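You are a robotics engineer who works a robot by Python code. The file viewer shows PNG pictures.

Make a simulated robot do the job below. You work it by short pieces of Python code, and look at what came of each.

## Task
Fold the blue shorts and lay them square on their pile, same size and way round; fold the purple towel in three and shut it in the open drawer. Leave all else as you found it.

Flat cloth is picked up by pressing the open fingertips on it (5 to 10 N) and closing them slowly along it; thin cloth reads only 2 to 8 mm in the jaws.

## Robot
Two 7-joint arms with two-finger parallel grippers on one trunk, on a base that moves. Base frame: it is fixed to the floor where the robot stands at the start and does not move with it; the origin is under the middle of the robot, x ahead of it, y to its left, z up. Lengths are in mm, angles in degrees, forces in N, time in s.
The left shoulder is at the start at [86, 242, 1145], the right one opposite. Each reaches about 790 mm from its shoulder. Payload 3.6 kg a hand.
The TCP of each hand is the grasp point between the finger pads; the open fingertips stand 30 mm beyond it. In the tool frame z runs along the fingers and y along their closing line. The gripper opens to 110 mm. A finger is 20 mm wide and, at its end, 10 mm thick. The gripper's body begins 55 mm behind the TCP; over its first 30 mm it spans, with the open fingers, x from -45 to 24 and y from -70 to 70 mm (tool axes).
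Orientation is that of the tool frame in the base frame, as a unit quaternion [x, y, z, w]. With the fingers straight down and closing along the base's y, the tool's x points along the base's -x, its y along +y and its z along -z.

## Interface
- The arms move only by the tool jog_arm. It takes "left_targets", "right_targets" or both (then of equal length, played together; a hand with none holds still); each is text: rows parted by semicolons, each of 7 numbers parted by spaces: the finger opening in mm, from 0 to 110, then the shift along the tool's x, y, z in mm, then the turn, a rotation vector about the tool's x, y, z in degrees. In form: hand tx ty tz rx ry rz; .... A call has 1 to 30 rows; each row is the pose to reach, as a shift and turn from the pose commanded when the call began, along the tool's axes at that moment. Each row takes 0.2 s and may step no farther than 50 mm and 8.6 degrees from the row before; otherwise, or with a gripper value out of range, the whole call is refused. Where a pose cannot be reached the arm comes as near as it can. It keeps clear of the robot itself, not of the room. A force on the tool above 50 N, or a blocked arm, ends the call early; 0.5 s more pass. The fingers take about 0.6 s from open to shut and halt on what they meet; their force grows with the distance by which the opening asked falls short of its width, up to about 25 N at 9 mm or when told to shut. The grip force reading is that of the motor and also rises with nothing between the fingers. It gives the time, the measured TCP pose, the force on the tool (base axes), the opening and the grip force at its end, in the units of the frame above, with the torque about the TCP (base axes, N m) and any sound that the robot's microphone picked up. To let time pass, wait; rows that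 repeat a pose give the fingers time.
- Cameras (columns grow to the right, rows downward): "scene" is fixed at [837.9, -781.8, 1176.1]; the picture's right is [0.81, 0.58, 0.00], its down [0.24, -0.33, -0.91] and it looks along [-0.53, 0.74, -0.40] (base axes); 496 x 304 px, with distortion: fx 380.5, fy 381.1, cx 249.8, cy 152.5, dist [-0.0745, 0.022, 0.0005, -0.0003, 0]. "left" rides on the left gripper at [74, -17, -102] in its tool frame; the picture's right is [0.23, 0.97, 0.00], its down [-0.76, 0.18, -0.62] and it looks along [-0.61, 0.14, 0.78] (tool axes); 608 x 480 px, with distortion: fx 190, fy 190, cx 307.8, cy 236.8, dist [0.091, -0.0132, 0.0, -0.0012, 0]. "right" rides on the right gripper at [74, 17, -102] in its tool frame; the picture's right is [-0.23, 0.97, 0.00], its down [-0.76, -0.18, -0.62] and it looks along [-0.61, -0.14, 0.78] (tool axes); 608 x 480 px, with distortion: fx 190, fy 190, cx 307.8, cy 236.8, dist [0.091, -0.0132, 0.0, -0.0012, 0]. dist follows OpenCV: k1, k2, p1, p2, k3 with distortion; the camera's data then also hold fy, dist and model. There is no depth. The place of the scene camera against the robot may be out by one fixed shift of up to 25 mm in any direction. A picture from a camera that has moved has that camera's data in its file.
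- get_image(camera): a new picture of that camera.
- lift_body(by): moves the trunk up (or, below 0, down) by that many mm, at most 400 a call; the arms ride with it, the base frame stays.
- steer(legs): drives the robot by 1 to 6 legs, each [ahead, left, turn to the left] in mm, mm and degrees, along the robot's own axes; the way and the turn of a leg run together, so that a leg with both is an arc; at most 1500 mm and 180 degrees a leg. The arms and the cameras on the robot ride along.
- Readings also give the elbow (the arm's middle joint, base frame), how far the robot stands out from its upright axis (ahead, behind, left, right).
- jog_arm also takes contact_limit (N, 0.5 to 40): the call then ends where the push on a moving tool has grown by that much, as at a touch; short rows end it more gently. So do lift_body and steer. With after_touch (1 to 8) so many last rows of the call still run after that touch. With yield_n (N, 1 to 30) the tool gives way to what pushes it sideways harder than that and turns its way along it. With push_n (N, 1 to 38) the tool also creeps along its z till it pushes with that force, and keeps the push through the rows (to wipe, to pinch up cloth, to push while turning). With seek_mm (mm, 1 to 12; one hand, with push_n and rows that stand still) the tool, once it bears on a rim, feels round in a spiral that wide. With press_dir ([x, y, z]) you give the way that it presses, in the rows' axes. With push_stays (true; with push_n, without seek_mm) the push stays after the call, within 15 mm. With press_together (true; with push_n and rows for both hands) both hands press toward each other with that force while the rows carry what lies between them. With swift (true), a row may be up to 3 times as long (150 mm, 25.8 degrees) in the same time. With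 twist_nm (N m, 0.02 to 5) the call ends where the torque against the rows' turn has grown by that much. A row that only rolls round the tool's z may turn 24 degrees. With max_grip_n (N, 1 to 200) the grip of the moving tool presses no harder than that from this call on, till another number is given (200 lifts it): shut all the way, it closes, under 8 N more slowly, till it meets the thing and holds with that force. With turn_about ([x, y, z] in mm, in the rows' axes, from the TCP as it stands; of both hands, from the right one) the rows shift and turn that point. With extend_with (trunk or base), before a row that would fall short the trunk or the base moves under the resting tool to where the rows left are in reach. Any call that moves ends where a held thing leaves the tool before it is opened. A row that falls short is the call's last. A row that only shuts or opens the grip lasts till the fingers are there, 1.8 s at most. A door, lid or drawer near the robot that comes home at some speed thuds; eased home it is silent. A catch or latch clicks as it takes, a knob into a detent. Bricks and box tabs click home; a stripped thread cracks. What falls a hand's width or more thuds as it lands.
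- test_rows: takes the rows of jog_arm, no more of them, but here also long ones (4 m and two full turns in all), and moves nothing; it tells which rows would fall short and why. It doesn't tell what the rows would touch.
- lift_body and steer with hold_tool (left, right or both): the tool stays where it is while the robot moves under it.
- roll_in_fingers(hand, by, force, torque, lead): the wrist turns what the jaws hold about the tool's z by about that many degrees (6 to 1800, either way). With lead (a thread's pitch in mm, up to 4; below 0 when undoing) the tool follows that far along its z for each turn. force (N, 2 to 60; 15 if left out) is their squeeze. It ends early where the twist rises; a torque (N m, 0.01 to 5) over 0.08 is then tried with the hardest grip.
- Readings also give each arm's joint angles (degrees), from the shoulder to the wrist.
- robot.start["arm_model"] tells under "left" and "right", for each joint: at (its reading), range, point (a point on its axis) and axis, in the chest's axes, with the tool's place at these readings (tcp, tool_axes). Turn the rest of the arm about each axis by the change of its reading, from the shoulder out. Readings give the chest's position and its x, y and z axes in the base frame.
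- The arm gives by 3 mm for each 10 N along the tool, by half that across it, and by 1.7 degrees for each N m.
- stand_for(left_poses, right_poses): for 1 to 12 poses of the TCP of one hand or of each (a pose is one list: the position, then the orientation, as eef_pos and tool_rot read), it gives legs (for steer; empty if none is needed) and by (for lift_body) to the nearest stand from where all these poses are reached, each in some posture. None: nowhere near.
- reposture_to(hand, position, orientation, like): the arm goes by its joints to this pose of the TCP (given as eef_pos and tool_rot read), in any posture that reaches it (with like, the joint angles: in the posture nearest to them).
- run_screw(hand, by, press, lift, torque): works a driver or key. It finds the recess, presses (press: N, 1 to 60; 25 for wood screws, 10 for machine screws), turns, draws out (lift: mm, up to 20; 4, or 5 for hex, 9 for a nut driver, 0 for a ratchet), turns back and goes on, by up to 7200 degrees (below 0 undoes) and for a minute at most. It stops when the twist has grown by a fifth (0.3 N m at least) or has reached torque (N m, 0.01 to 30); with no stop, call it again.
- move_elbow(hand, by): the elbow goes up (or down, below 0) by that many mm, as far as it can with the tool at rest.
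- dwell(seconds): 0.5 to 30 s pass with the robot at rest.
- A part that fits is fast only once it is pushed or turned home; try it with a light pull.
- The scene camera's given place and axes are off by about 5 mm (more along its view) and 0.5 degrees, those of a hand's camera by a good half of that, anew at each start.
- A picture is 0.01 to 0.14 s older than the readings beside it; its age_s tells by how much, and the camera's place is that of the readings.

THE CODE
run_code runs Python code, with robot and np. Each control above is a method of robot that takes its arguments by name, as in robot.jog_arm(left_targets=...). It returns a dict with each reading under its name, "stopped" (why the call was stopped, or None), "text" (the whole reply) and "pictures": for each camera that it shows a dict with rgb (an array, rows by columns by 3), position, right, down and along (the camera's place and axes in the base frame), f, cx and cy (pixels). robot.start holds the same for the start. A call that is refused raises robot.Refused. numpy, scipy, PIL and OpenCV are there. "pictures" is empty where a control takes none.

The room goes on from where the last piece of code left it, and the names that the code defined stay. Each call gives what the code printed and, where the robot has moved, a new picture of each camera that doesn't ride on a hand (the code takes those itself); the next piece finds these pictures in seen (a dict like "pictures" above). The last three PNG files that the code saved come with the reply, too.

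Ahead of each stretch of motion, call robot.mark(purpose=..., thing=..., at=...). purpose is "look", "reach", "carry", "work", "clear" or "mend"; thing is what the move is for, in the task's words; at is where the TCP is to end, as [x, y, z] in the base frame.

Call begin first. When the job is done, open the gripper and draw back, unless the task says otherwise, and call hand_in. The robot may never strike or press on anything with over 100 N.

Request:
begin()

```text
The code runs in /workdir/runs/start0.
time: 0.0
left_eef_pos: [493.2, 21.1, 1044.4]
left_tool_rot: [-0.004, 1.0, 0.002, 0.003]
left_force: [0.0, 0.0, 0.0]
left_ft_torque: [0.0, 0.0, 0.0]
left_width: 110.1
left_grasp_force: 0.1
left_joint angles: [111.7, 14.2, -88.1, 88.5, 139.3, -116.6, 114.4]
left_elbow: [390.0, 290.1, 1205.0]
right_eef_pos: [288.1, -376.9, 1027.6]
right_tool_rot: [-0.001, 1.0, 0.005, 0.0]
right_force: [0.0, 0.0, 0.0]
right_ft_torque: [0.0, 0.0, 0.0]
right_width: 110.1
right_grasp_force: 0.1
right_joint angles: [31.8, 128.0, -22.2, 141.4, -85.0, 77.1, -171.0]
right_elbow: [44.9, -494.1, 1324.9]
trunk travel left (down, up): [-261.0, 502.0]
robot x, y, heading: [-1.4, -0.6, 0.1]
stands out: [550.0, 270.0, 350.0, 570.0]
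chest position: [66.8, -0.1, 1148.1]
chest axes: [[0.9828, 0.0, -0.1848], [0.0, 1.0, 0.0002], [0.1848, -0.0002, 0.9828]]
at 0 s; pictures: scene
```

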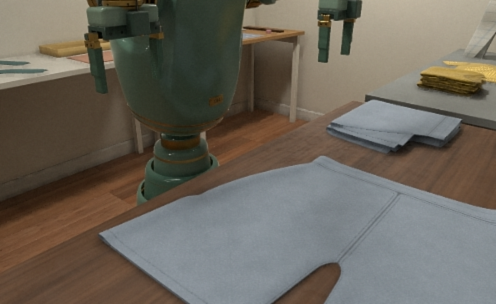

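```python
from PIL import Image
import cv2, json
def save(p,name,scale=1):
    im=Image.fromarray(np.asarray(p['rgb']).astype(np.uint8))
    if scale!=1: im=im.resize((int(im.width*scale),int(im.height*scale)),Image.LANCZOS)
    im.save(name)
print(robot.start.keys())
P0={}
for c in ['scene','left','right']:
    r=robot.get_image(camera=c)
    p=r['pictures'][c]; P0[c]=p
    print(c,{k:v for k,v in p.items() if k!='rgb'})
    save(p,c+'.png',3 if c=='scene' else 2)
print(robot.start['arm_model'])
print(r['text'])
```

```text
dict_keys(['stopped', 'text', 'time', 'left_eef_pos', 'left_tool_rot', 'left_force', 'left_ft_torque', 'left_width', 'left_grasp_force', 'left_joint angles', 'left_elbow', 'right_eef_pos', 'right_tool_rot', 'right_force', 'right_ft_torque', 'right_width', 'right_grasp_force', 'right_joint angles', 'right_elbow', 'trunk travel left (down, up)', 'robot x, y, heading', 'stands out', 'chest position', 'chest axes', 'pictures', 'arm_model'])
scene {'position': array([ 837.9, -781.8, 1176.1]), 'right': array([0.8115, 0.5843, 0.    ]), 'down': array([ 0.2366, -0.3285, -0.9144]), 'along': array([-0.5343,  0.742 , -0.4048]), 'f': 380.5, 'cx': 249.8, 'cy': 152.5, 'fy': 381.1, 'dist': array([-0.0745,  0.022 ,  0.0005, -0.0003,  0.    ]), 'model': 'radial', 'age_s': 0.084}
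left {'position': array([ 419.6,    3.2, 1146.2]), 'right': array([-0.2342,  0.9722,  0.0021]), 'down': array([0.7565, 0.1809, 0.6285]), 'along': array([ 0.6106,  0.1487, -0.7778]), 'f': 190.0, 'cx': 307.8, 'cy': 236.8, 'fy': 190.0, 'dist': array([ 0.091 , -0.0132,  0.    , -0.0012,  0.    ]), 'model': 'radial', 'age_s': 0.08}
right {'position': array([ 214.2, -361.2, 1129.3]), 'right': array([0.2255, 0.9742, 0.0097]), 'down': array([ 0.7618, -0.1826,  0.6215]), 'along': array([ 0.6072, -0.1327, -0.7834]), 'f': 190.0, 'cx': 307.8, 'cy': 236.8, 'fy': 190.0, 'dist': array([ 0.091 , -0.0132,  0.    , -0.0012,  0.    ]), 'model': 'radial', 'age_s': 0.087}
{'left': {'at': [111.74, 14.19, -88.13, 88.54, 139.31, -116.6, 114.4], 'range': [[-66.0, 170.0], [-23.0, 147.0], [-147.0, 147.0], [2.0, 144.0], [-164.0, 164.0], [-164.0, 164.0], [-172.0, 172.0]], 'point': [[19.4, 173.9, 0.2], [19.4, 241.9, 0.1], [103.7, 264.8, 33.8], [306.6, 290.1, 115.8], [354.7, 209.3, 138.3], [401.3, 20.8, 163.8], [411.8, 21.0, 109.8]], 'axis': [[0.0, -1.0, 0.0002], [-0.3708, 0.0002, 0.9287], [-0.9004, -0.2452, -0.3595], [0.3781, -0.0319, -0.9252], [-0.2383, 0.9624, -0.1305], [-0.8725, 0.3499, 0.3411], [-0.1907, -0.003, 0.9816]], 'slides': [False, False, False, False, False, False, False], 'tcp': [437.6, 21.4, -22.7], 'tool_axes': [[-0.9816, -0.0079, -0.1907], [-0.0084, 1.0, 0.0014], [0.1907, 0.003, -0.9816]]}, 'right': {'at': [31.82, 127.98, -22.22, 141.41, -84.99, 77.1, -170.96], 'range': [[-66.0, 170.0], [-23.0, 147.0], [-147.0, 147.0], [2.0, 144.0], [-164.0, 164.0], [-164.0, 164.0], [-172.0, 172.0]], 'point': [[19.4, -173.5, 0.2], [19.4, -241.5, 0.2], [-11.0, -315.3, 49.2], [-54.4, -494.2, 170.2], [38.8, -470.5, 161.0], [203.8, -378.3, 109.7], [214.0, -377.7, 55.6]], 'axis': [[0.0, -1.0, 0.0002], [-0.8494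, -0.0001, -0.5277], [-0.3248, -0.7881, 0.5228], [-0.0638, 0.5698, 0.8193], [0.8425, 0.4708, -0.2618], [-0.0449, 0.8596, -0.5091], [0.1848, 0.0095, -0.9827]], 'slides': [False, False, False, False, False, False, False], 'tcp': [238.9, -376.4, -77.0], 'tool_axes': [[-0.9828, -0.0024, -0.1849], [-0.0042, 1.0, 0.0089], [0.1848, 0.0095, -0.9827]]}}
taken
at 0 s; pictures: scene.png, left.png, right.png
```

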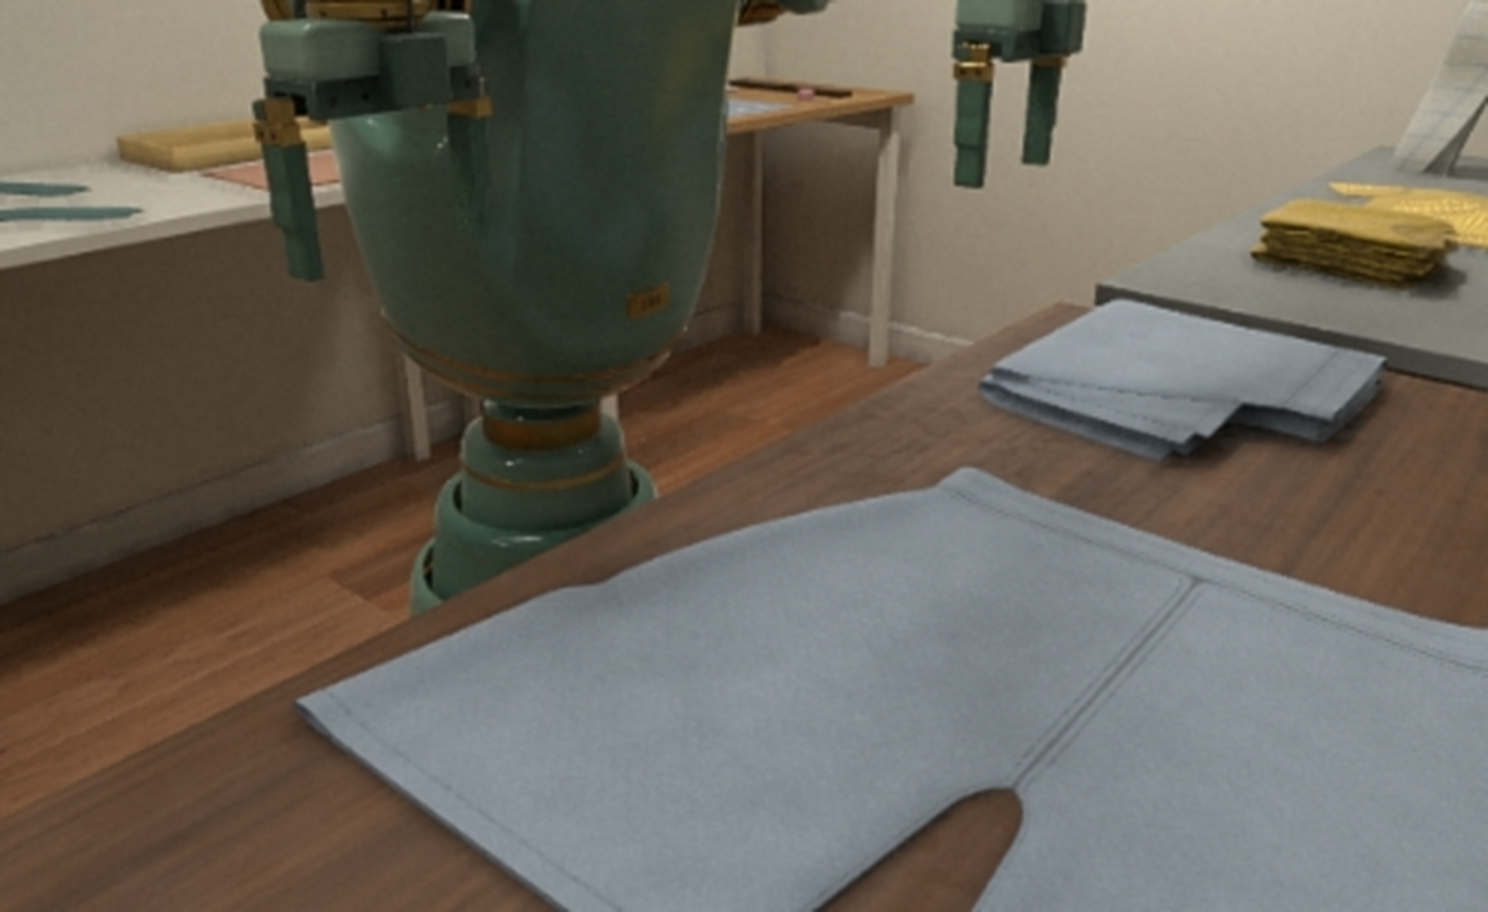

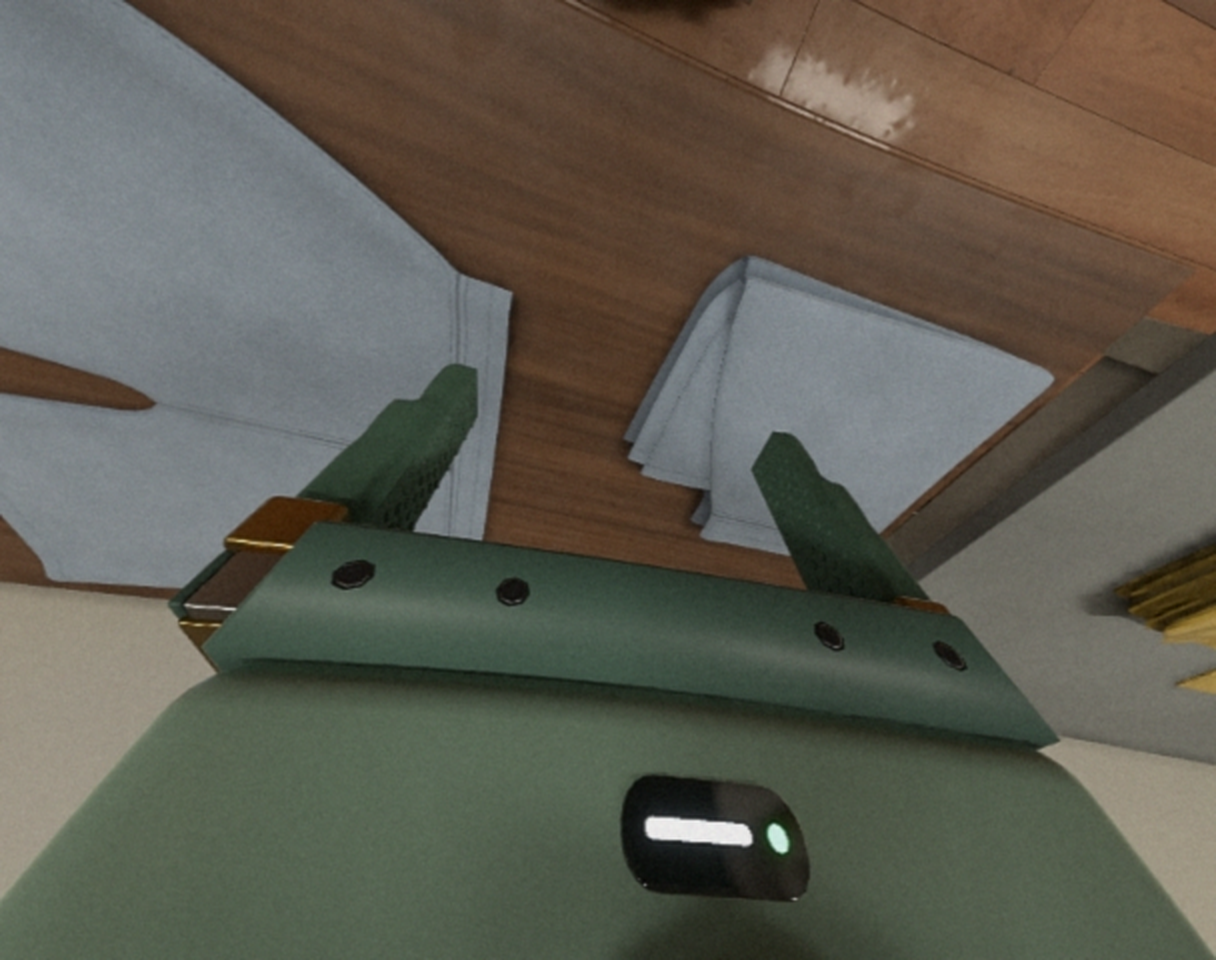

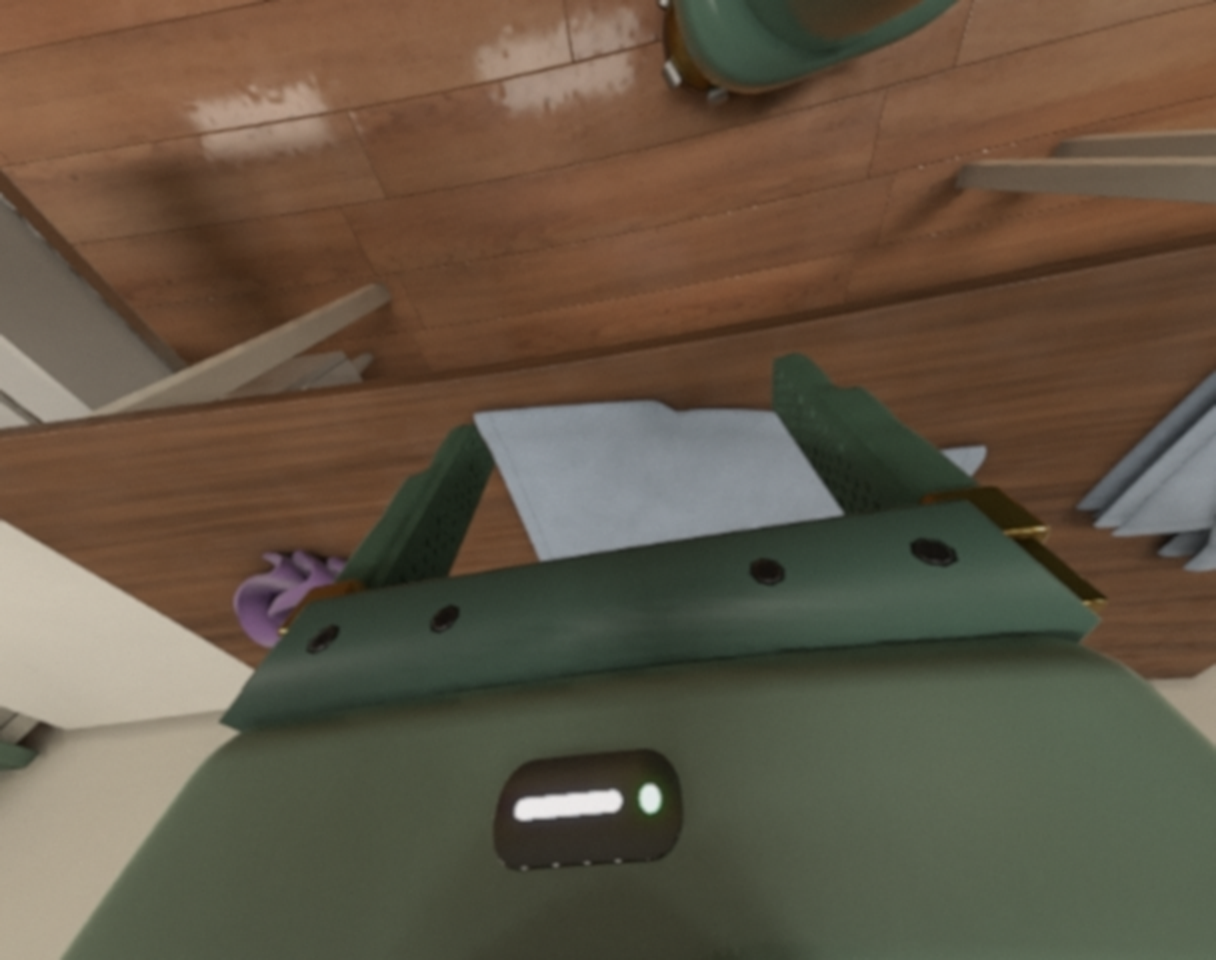

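```python
from scipy.spatial.transform import Rotation as Rot
def KD(p):
    return np.array([[p['f'],0,p['cx']],[0,p.get('fy',p['f']),p['cy']],[0,0,1.]]), np.array(p.get('dist',np.zeros(5)),float)
def camR(p): return np.array([p['right'],p['down'],p['along']],float)
def ray(p,u,v):
    K,D=KD(p)
    x=cv2.undistortPointsIter(np.array([[[u,v]]],float),K,D,None,None,(cv2.TERM_CRITERIA_COUNT|cv2.TERM_CRITERIA_EPS,100,1e-9))[0,0]
    d=camR(p).T@np.array([x[0],x[1],1.]); return np.array(p['position'],float), d/np.linalg.norm(d)
def onz(p,u,v,z):
    o,d=ray(p,u,v); return o+d*(z-o[2])/d[2]
def proj(p,X):
    X=np.atleast_2d(np.asarray(X,float)); c=(X-np.array(p['position']))@camR(p).T
    K,D=KD(p); z=np.where(c[:,2]>1e-6,c[:,2],np.nan)
    x=c[:,0]/z;y=c[:,1]/z; r2=x*x+y*y
    k=1+D[0]*r2+D[1]*r2**2+D[4]*r2**3
    xd=x*k+2*D[2]*x*y+D[3]*(r2+2*x*x); yd=y*k+D[2]*(r2+2*y*y)+2*D[3]*x*y
    uv=np.stack([K[0,0]*xd+K[0,2],K[1,1]*yd+K[1,2]],1)
    lim=5.5 if p['f']<250 else 1.2
    uv[r2>lim]=np.nan
    return uv
def tri(obs):
    A=np.zeros((3,3));b=np.zeros(3);rs=[]
    for p,u,v in obs:
        o,d=ray(p,u,v);M=np.eye(3)-np.outer(d,d);A+=M;b+=M@o;rs.append((o,M))
    X=np.linalg.solve(A,b); return X,[round(float(np.linalg.norm(M@(X-o))),1) for o,M in rs]
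def ortho(p,z,xr,yr,s=1.0,grid=50,name=None):
    # picture up = +x, left = +y
    xs=np.arange(xr[1],xr[0],-1/s); ys=np.arange(yr[1],yr[0],-1/s)
    Y,X=np.meshgrid(ys,xs); uv=proj(p,np.stack([X.ravel(),Y.ravel(),np.full(X.size,z)],1))
    uv=np.nan_to_num(uv,nan=-10).astype(np.float32)
    im=cv2.remap(np.asarray(p['rgb']).astype(np.uint8),uv[:,0].reshape(X.shape),uv[:,1].reshape(X.shape),cv2.INTER_CUBIC)
    im=np.ascontiguousarray(im)
    if grid:
        ov=im.copy()
        for x in np.arange(np.ceil(xr[0]/grid)*grid,xr[1],grid):
            r=int(round((xr[1]-x)*s)); cv2.line(ov,(0,r),(im.shape[1],r),(255,255,0),1)
        for y in np.arange(np.ceil(yr[0]/grid)*grid,yr[1],grid):
            c=int(round((yr[1]-y)*s)); cv2.line(ov,(c,0),(c,im.shape[0]),(255,255,0),1)
        im=cv2.addWeighted(ov,0.25,im,0.75,0)
        for x in np.arange(np.ceil(xr[0]/grid)*grid,xr[1],grid):
            r=int(round((xr[1]-x)*s)); cv2.putText(im,str(int(x)),(2,r+4),cv2.FONT_HERSHEY_SIMPLEX,0.4,(255,255,0),1)
        for y in np.arange(np.ceil(yr[0]/grid)*grid,yr[1],grid):
            c=int(round((yr[1]-y)*s)); cv2.putText(im,str(int(y)),(c-14,12),cv2.FONT_HERSHEY_SIMPLEX,0.4,(255,255,0),1)
    if name: Image.fromarray(im).save(name)
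    return im
S,L,R=P0['scene'],P0['left'],P0['right']
def s3(u,v): return (S,(u+.5)/3-.5,(v+.5)/3-.5)
def h2(p,u,v): return (p,(u+.5)/2-.5,(v+.5)/2-.5)
print('waist corner',tri([s3(968,467),h2(L,513,292),h2(R,986,448)]))
print('crotch',tri([s3(1015,790),h2(L,155,403)]))
print('hem',tri([s3(298,702),h2(R,474,414)]))
print('pile a',tri([s3(980,385),h2(L,748,258)]))
print('pile b',tri([s3(1112,300),h2(L,1053,378)]))
print('pile c',tri([s3(1332,420),h2(L,702,537),h2(R,1186,568)]))
print('table corner',tri([s3(1058,304),h2(L,1195,265)]))
```

```text
waist corner (array([514.78479625, -56.78146411, 818.17723377]), [6.6, 2.6, 8.1])
crotch (array([ 692.87960559, -356.80135767,  813.4815214 ]), [4.2, 4.2])
hem (array([ 357.0249106 , -523.33803499,  818.66683023]), [0.6, 0.6])
pile a (array([450.52922446, 108.58844361, 827.67366645]), [2.3, 2.3])
pile b (array([477.51888702, 363.61874294, 852.18645999]), [1.9, 1.9])
pile c (array([729.50550572, 182.80117503, 833.17606621]), [2.9, 5.5, 6.8])
table corner (array([397.40309726, 419.1605307 , 819.5835817 ]), [0.6, 0.6])
at 0 s; pictures: none, as the robot has not moved
```

```python
ortho(S,817,(250,1150),(-700,500),1.0,name='o_s.png')
ortho(L,817,(250,1150),(-700,500),1.0,name='o_l.png')
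ortho(R,817,(100,1150),(-1400,300),0.8,grid=100,name='o_r.png');
```

```text
at 0 s; pictures: o_s.png, o_l.png, o_r.png
```

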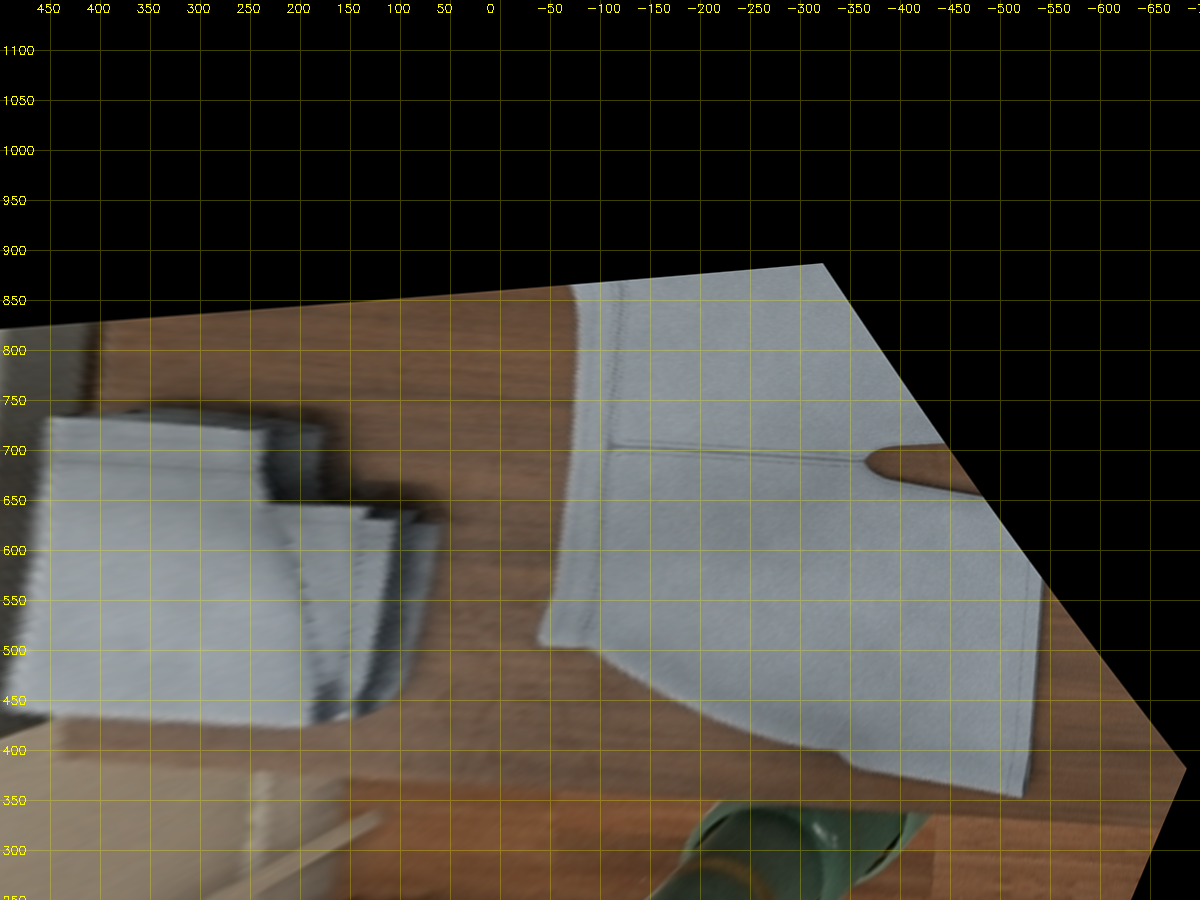

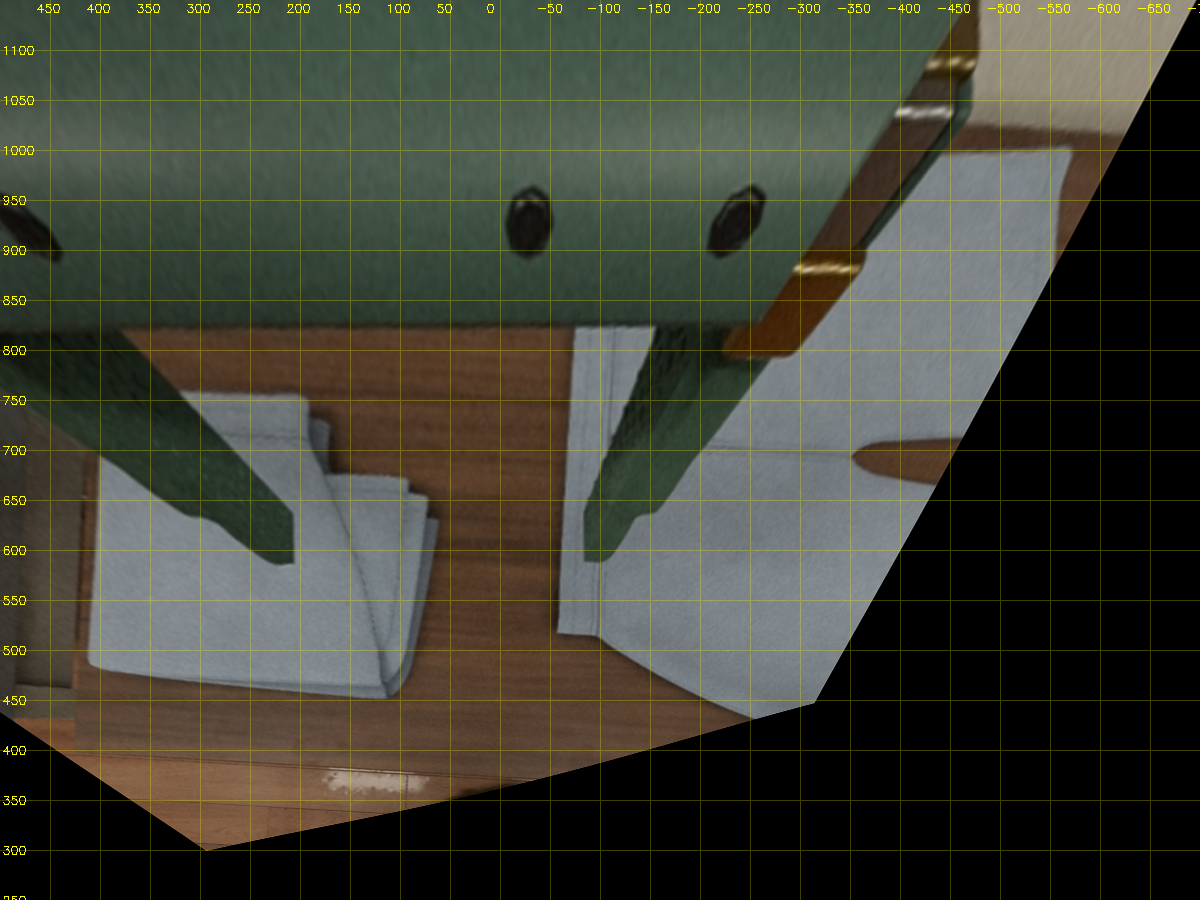

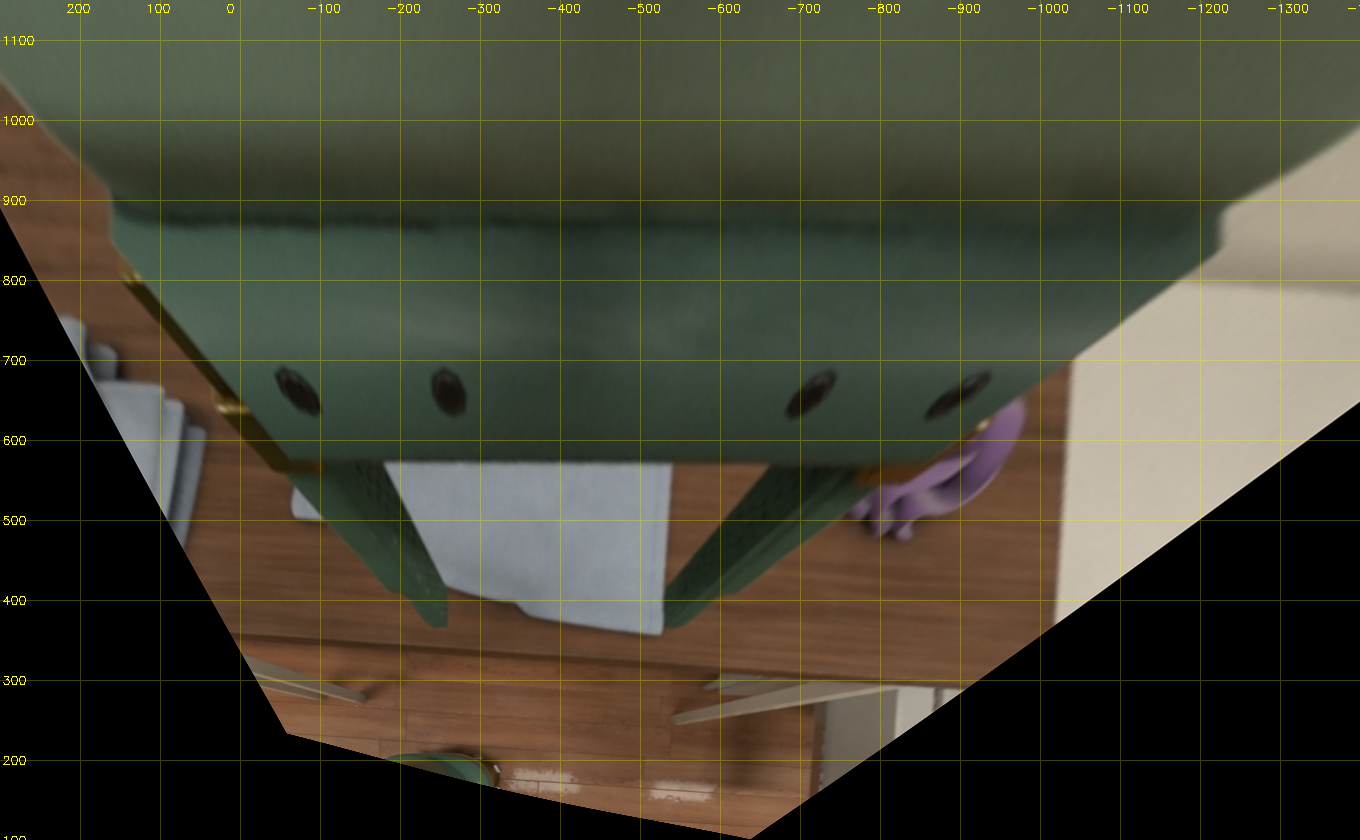

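```python
def avg(cam,n=6):
    ps=[robot.get_image(camera=cam)['pictures'][cam] for i in range(n)]
    p=dict(ps[0]); p['rgb']=np.clip(np.mean([np.asarray(q['rgb'],float) for q in ps],0),0,255).astype(np.uint8); return p
def crop(p,box,name,s=4,gain=1.0):
    a=np.clip(np.asarray(p['rgb']).astype(float)*gain,0,255).astype(np.uint8)
    im=Image.fromarray(a).crop(box); im=im.resize((im.width*s,im.height*s),Image.BICUBIC); im.save(name)
S=avg('scene');L=avg('left');R=avg('right')
crop(S,(316,85,476,165),'c1.png',8,1.3)
crop(L,(300,115,540,290),'c2.png',5,1.3)
crop(R,(0,60,220,400),'c3.png',4,1.1)
```

```text
at 0 s; pictures: c1.png, c2.png, c3.png
```

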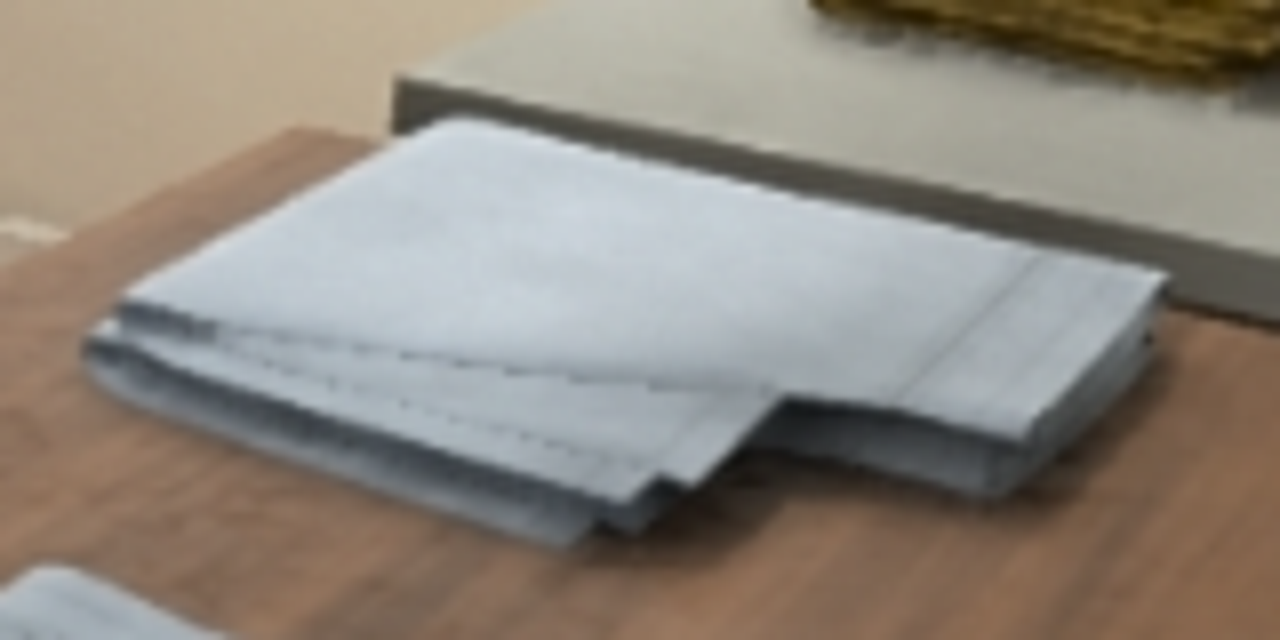

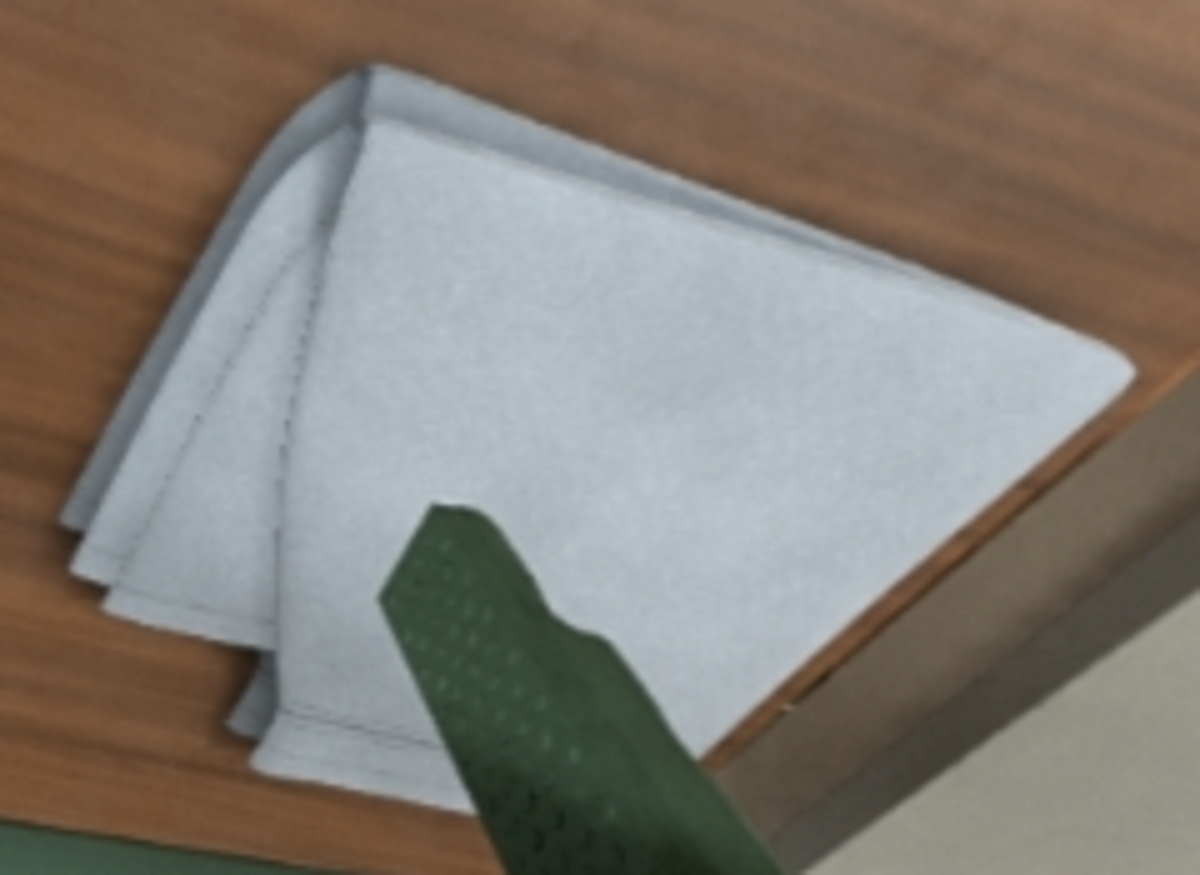

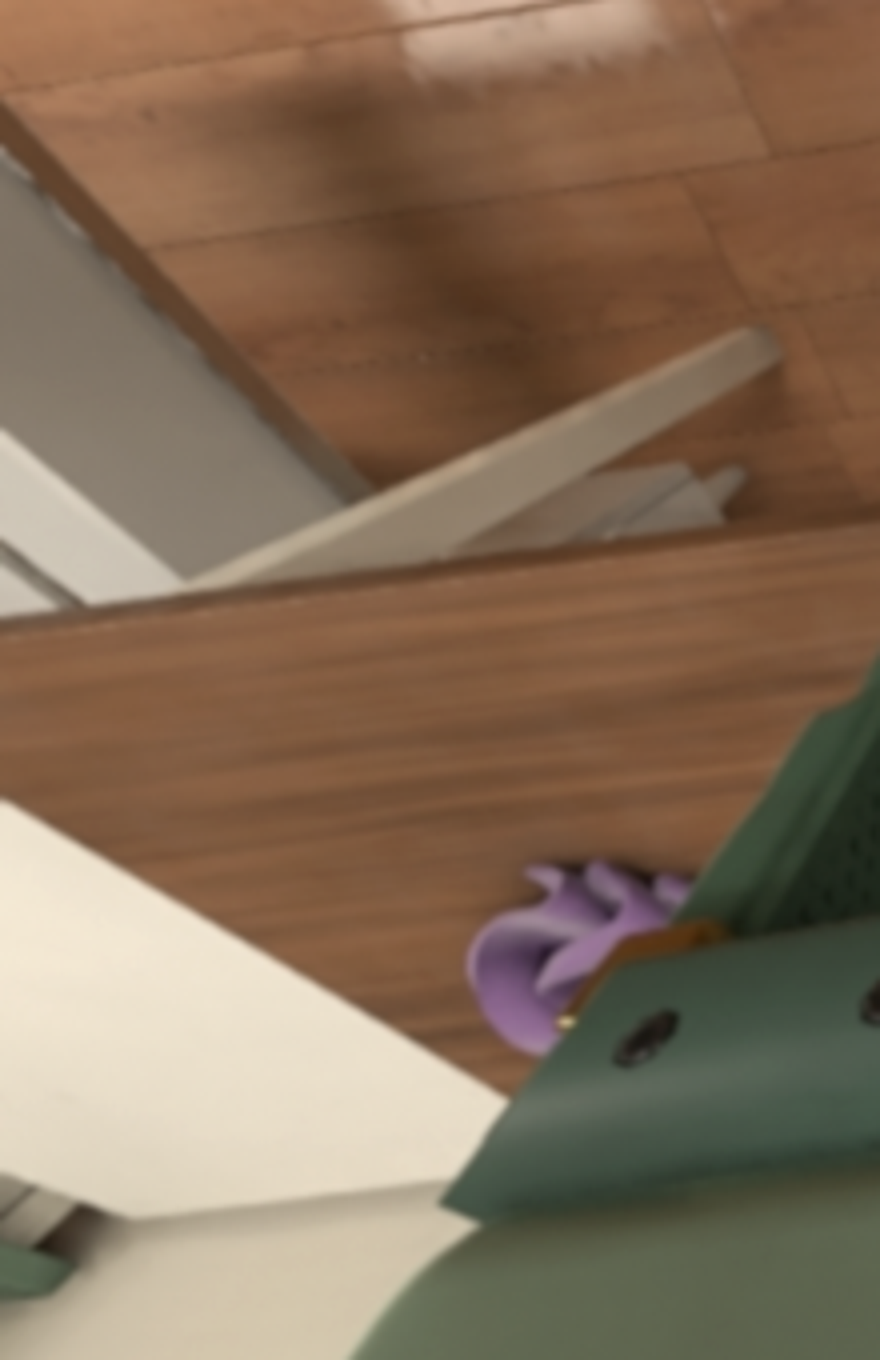

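```python
def c1(u,v): return (S,316+(u+.5)/8-.5,85+(v+.5)/8-.5)
def c2(u,v): return (L,300+(u+.5)/5-.5,115+(v+.5)/5-.5)
for n,a,b in [('fold R top',(122,298),(372,120)),('fold R bot',(84,345),(372,66)),('fold L',(450,120),(1133,372)),('waist R',(1030,440),(252,768)),('waist R low',(995,498),(228,724)),('hem1',(692,488),(104,607)),('hem2',(628,500),(72,572)),('hem3',(570,545),(62,522))]:
    X,r=tri([c1(*a),c2(*b)]); print(n,X.round(),r)
# torso silhouette on the vertical plane through the axis
nrm=np.array([0.73,-0.68,0])
for uv in [(735,10),(725,150),(705,290),(670,360),(600,405),(622,450),(652,480),(335,130),(360,280),(395,345),(485,405),(463,450),(440,500),(412,580)]:
    o,d=ray(*s3(*uv)); t=-(o@nrm)/(d@nrm); X=o+t*d; print(uv,X.round(),'lat',round(X@np.array([0.68,0.73,0])))
print('logo',[ (ray(*s3(648,302))[0]+t*ray(*s3(648,302))[1]).round() for t in (950,1000,1050,1100)])
def quat(tilt=0,yaw=0,roll=0):
    # fingers down; tilt: fingers lean forward (+x) ; yaw about base z; roll: spin about own z first
    R0=np.array([[-1,0,0],[0,1,0],[0,0,-1.]])
    return Rot.from_euler('z',yaw,degrees=True)*Rot.from_euler('y',-tilt,degrees=True)*Rot.from_euler('z',roll,degrees=True)*Rot.from_matrix(R0)
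def pose(tip,R_):
    return list(np.array(tip,float)-R_.apply([0,0,30]))+list(R_.as_quat())
for tl in (0,30,45,60):
    try:
        r=robot.stand_for(left_poses=[pose([880,-105,830],quat(tl))],right_poses=[pose([975,-550,830],quat(tl))])
        print(tl,r['text'])
    except Exception as e: print(e)
```

```text
fold R top [460. 109. 847.] [1.1, 1.1]
fold R bot [450. 108. 828.] [2.1, 2.1]
fold L [480. 367. 851.] [0.1, 0.1]
waist R [730. 182. 838.] [1.6, 1.6]
waist R low [724. 171. 819.] [0.2, 0.2]
hem1 [654.  87. 835.] [1.5, 1.5]
hem2 [640.  70. 834.] [1.5, 1.5]
hem3 [627.  63. 819.] [1.4, 1.4]
(735, 10) [ 145.  155. 1131.] lat 212
(725, 150) [137. 148. 998.] lat 201
(705, 290) [122. 131. 855.] lat 179
(670, 360) [ 96. 103. 781.] lat 140
(600, 405) [ 43.  47. 735.] lat 64
(622, 450) [ 58.  62. 681.] lat 85
(652, 480) [ 79.  85. 642.] lat 116
(335, 130) [-116. -125. 1031.] lat -170
(360, 280) [-113. -121.  885.] lat -165
(395, 345) [ -95. -102.  816.] lat -140
(485, 405) [-38. -41. 745.] lat -56
(463, 450) [-57. -61. 696.] lat -84
(440, 500) [-78. -83. 639.] lat -114
(412, 580) [-105. -113.  545.] lat -154
logo [array([238., -93., 914.]), array([207., -57., 900.]), array([175., -21., 887.]), array([143.,  16., 873.])]
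0 legs: None
by: None
30 legs: [[225.0, -300.0, 0.0]]
by: 0.0
45 legs: [[225.0, -300.0, 0.0], [0.0, 0.0, 15.0]]
by: 0.0
60 legs: [[225.0, -300.0, 0.0], [0.0, 0.0, 15.0]]
by: 0.0
at 0 s; pictures: scene
```

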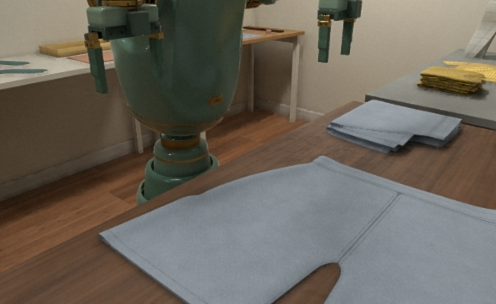

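```python
st=dict(robot.start)
def tcp(h,s=None):
    s=s or st
    return np.array(s[h+'_eef_pos'],float), Rot.from_quat(s[h+'_tool_rot'])
def finger_lines(h,s=None,w=None):
    s=s or st
    p,R_=tcp(h,s); w=s[h+'_width'] if w is None else w; out=[]
    for sg in (1,-1):
        c=[[-10,sg*w/2,30],[10,sg*w/2,30],[10,sg*(w/2+10),30],[-10,sg*(w/2+10),30],[-10,sg*w/2,30]]
        out.append(p+R_.apply(c))
    return out
def overlay(p,lines,name,s=4,box=None,gain=1.0,col=(255,0,0)):
    a=np.clip(np.asarray(p['rgb']).astype(float)*gain,0,255).astype(np.uint8)
    a=cv2.resize(a,None,fx=s,fy=s,interpolation=cv2.INTER_CUBIC)
    for l in lines:
        uv=proj(p,l); uv=uv[~np.isnan(uv).any(1)]
        if len(uv): cv2.polylines(a,[np.round(((uv+.5)*s-.5)).astype(np.int32)],False,col,1)
    if box: a=a[box[1]*s:box[3]*s,box[0]*s:box[2]*s]
    Image.fromarray(a).save(name)
overlay(S,finger_lines('left')+finger_lines('right'),'c1.png',8,(300,10,380,80),1.4)
overlay(S,finger_lines('left')+finger_lines('right'),'c2.png',8,(70,30,180,110),1.4)
overlay(L,finger_lines('left'),'c3.png',5,(190,150,430,270),1.4)
AM=robot.start['arm_model']
def fk_chest(h,q):
    m=AM[h]; T=np.eye(4); pts=[]
    for i in range(7):
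        a=np.array(m['axis'][i]);p=np.array(m['point'][i]); pts.append((T@np.r_[p,1])[:3])
        Ri=Rot.from_rotvec(a/np.linalg.norm(a)*np.radians(q[i]-m['at'][i])).as_matrix()
        Ti=np.eye(4);Ti[:3,:3]=Ri;Ti[:3,3]=p-Ri@p; T=T@Ti
    return (T@np.r_[m['tcp'],1])[:3], T[:3,:3]@np.array(m['tool_axes']).T, pts
for h in ('left','right'):
    p,Rm,pts=fk_chest(h,st[h+'_joint angles']); C=np.array(st['chest axes']).T
    print(np.array(st['chest position'])+C@p, (C@Rm).round(2))
```

```text
[ 492.84965348   21.33812618 1044.8471266 ] [[-1.   -0.01  0.01]
 [-0.01  1.    0.  ]
 [-0.01  0.   -1.  ]]
[ 287.42452754 -376.58168195 1028.26193888] [[-1.   -0.    0.  ]
 [-0.    1.    0.01]
 [-0.    0.01 -1.  ]]
at 0 s; pictures: c1.png, c2.png, c3.png
```

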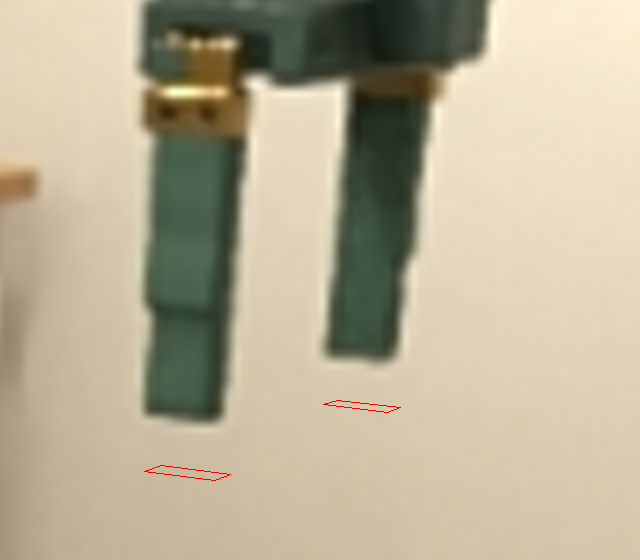

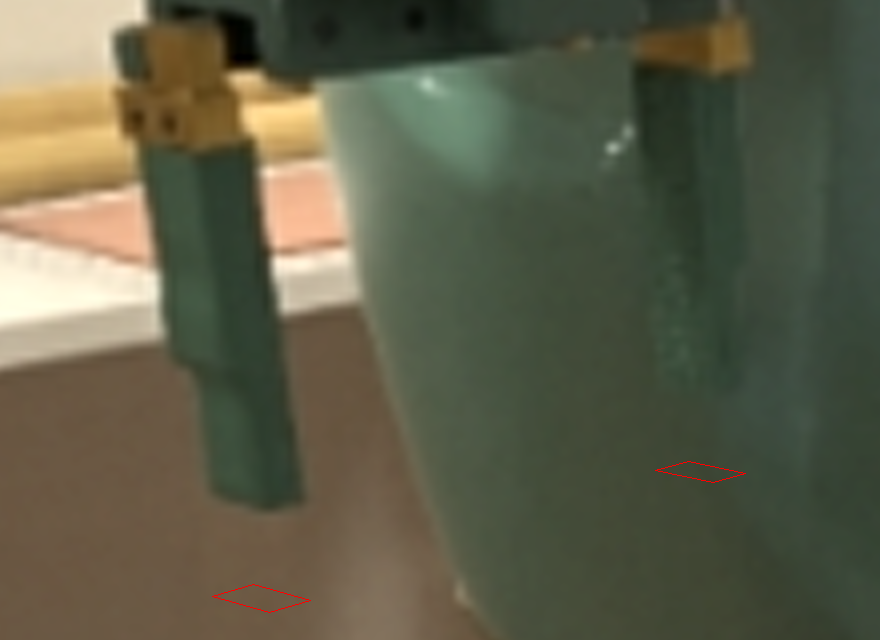

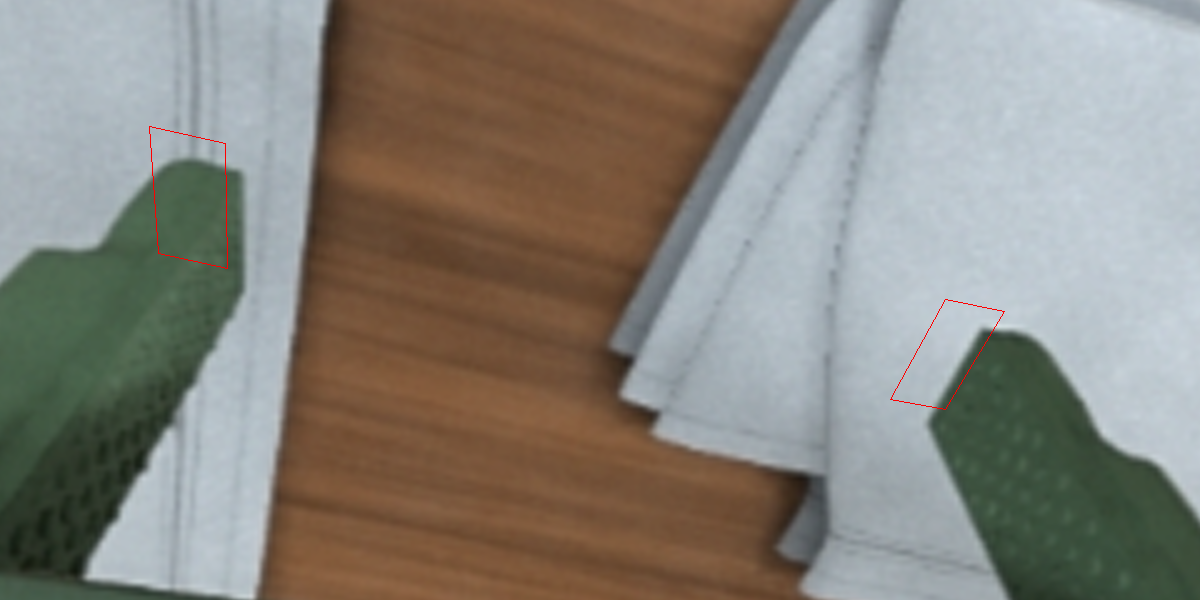

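```python
overlay(R,finger_lines('right'),'c3.png',5,(190,150,430,270),1.4)
crop(S,(80,140,360,304),'c1.png',5,1.3)
crop(R,(400,190,608,310),'c2.png',6,1.2)
```

```text
at 0 s; pictures: c3.png, c1.png, c2.png
```

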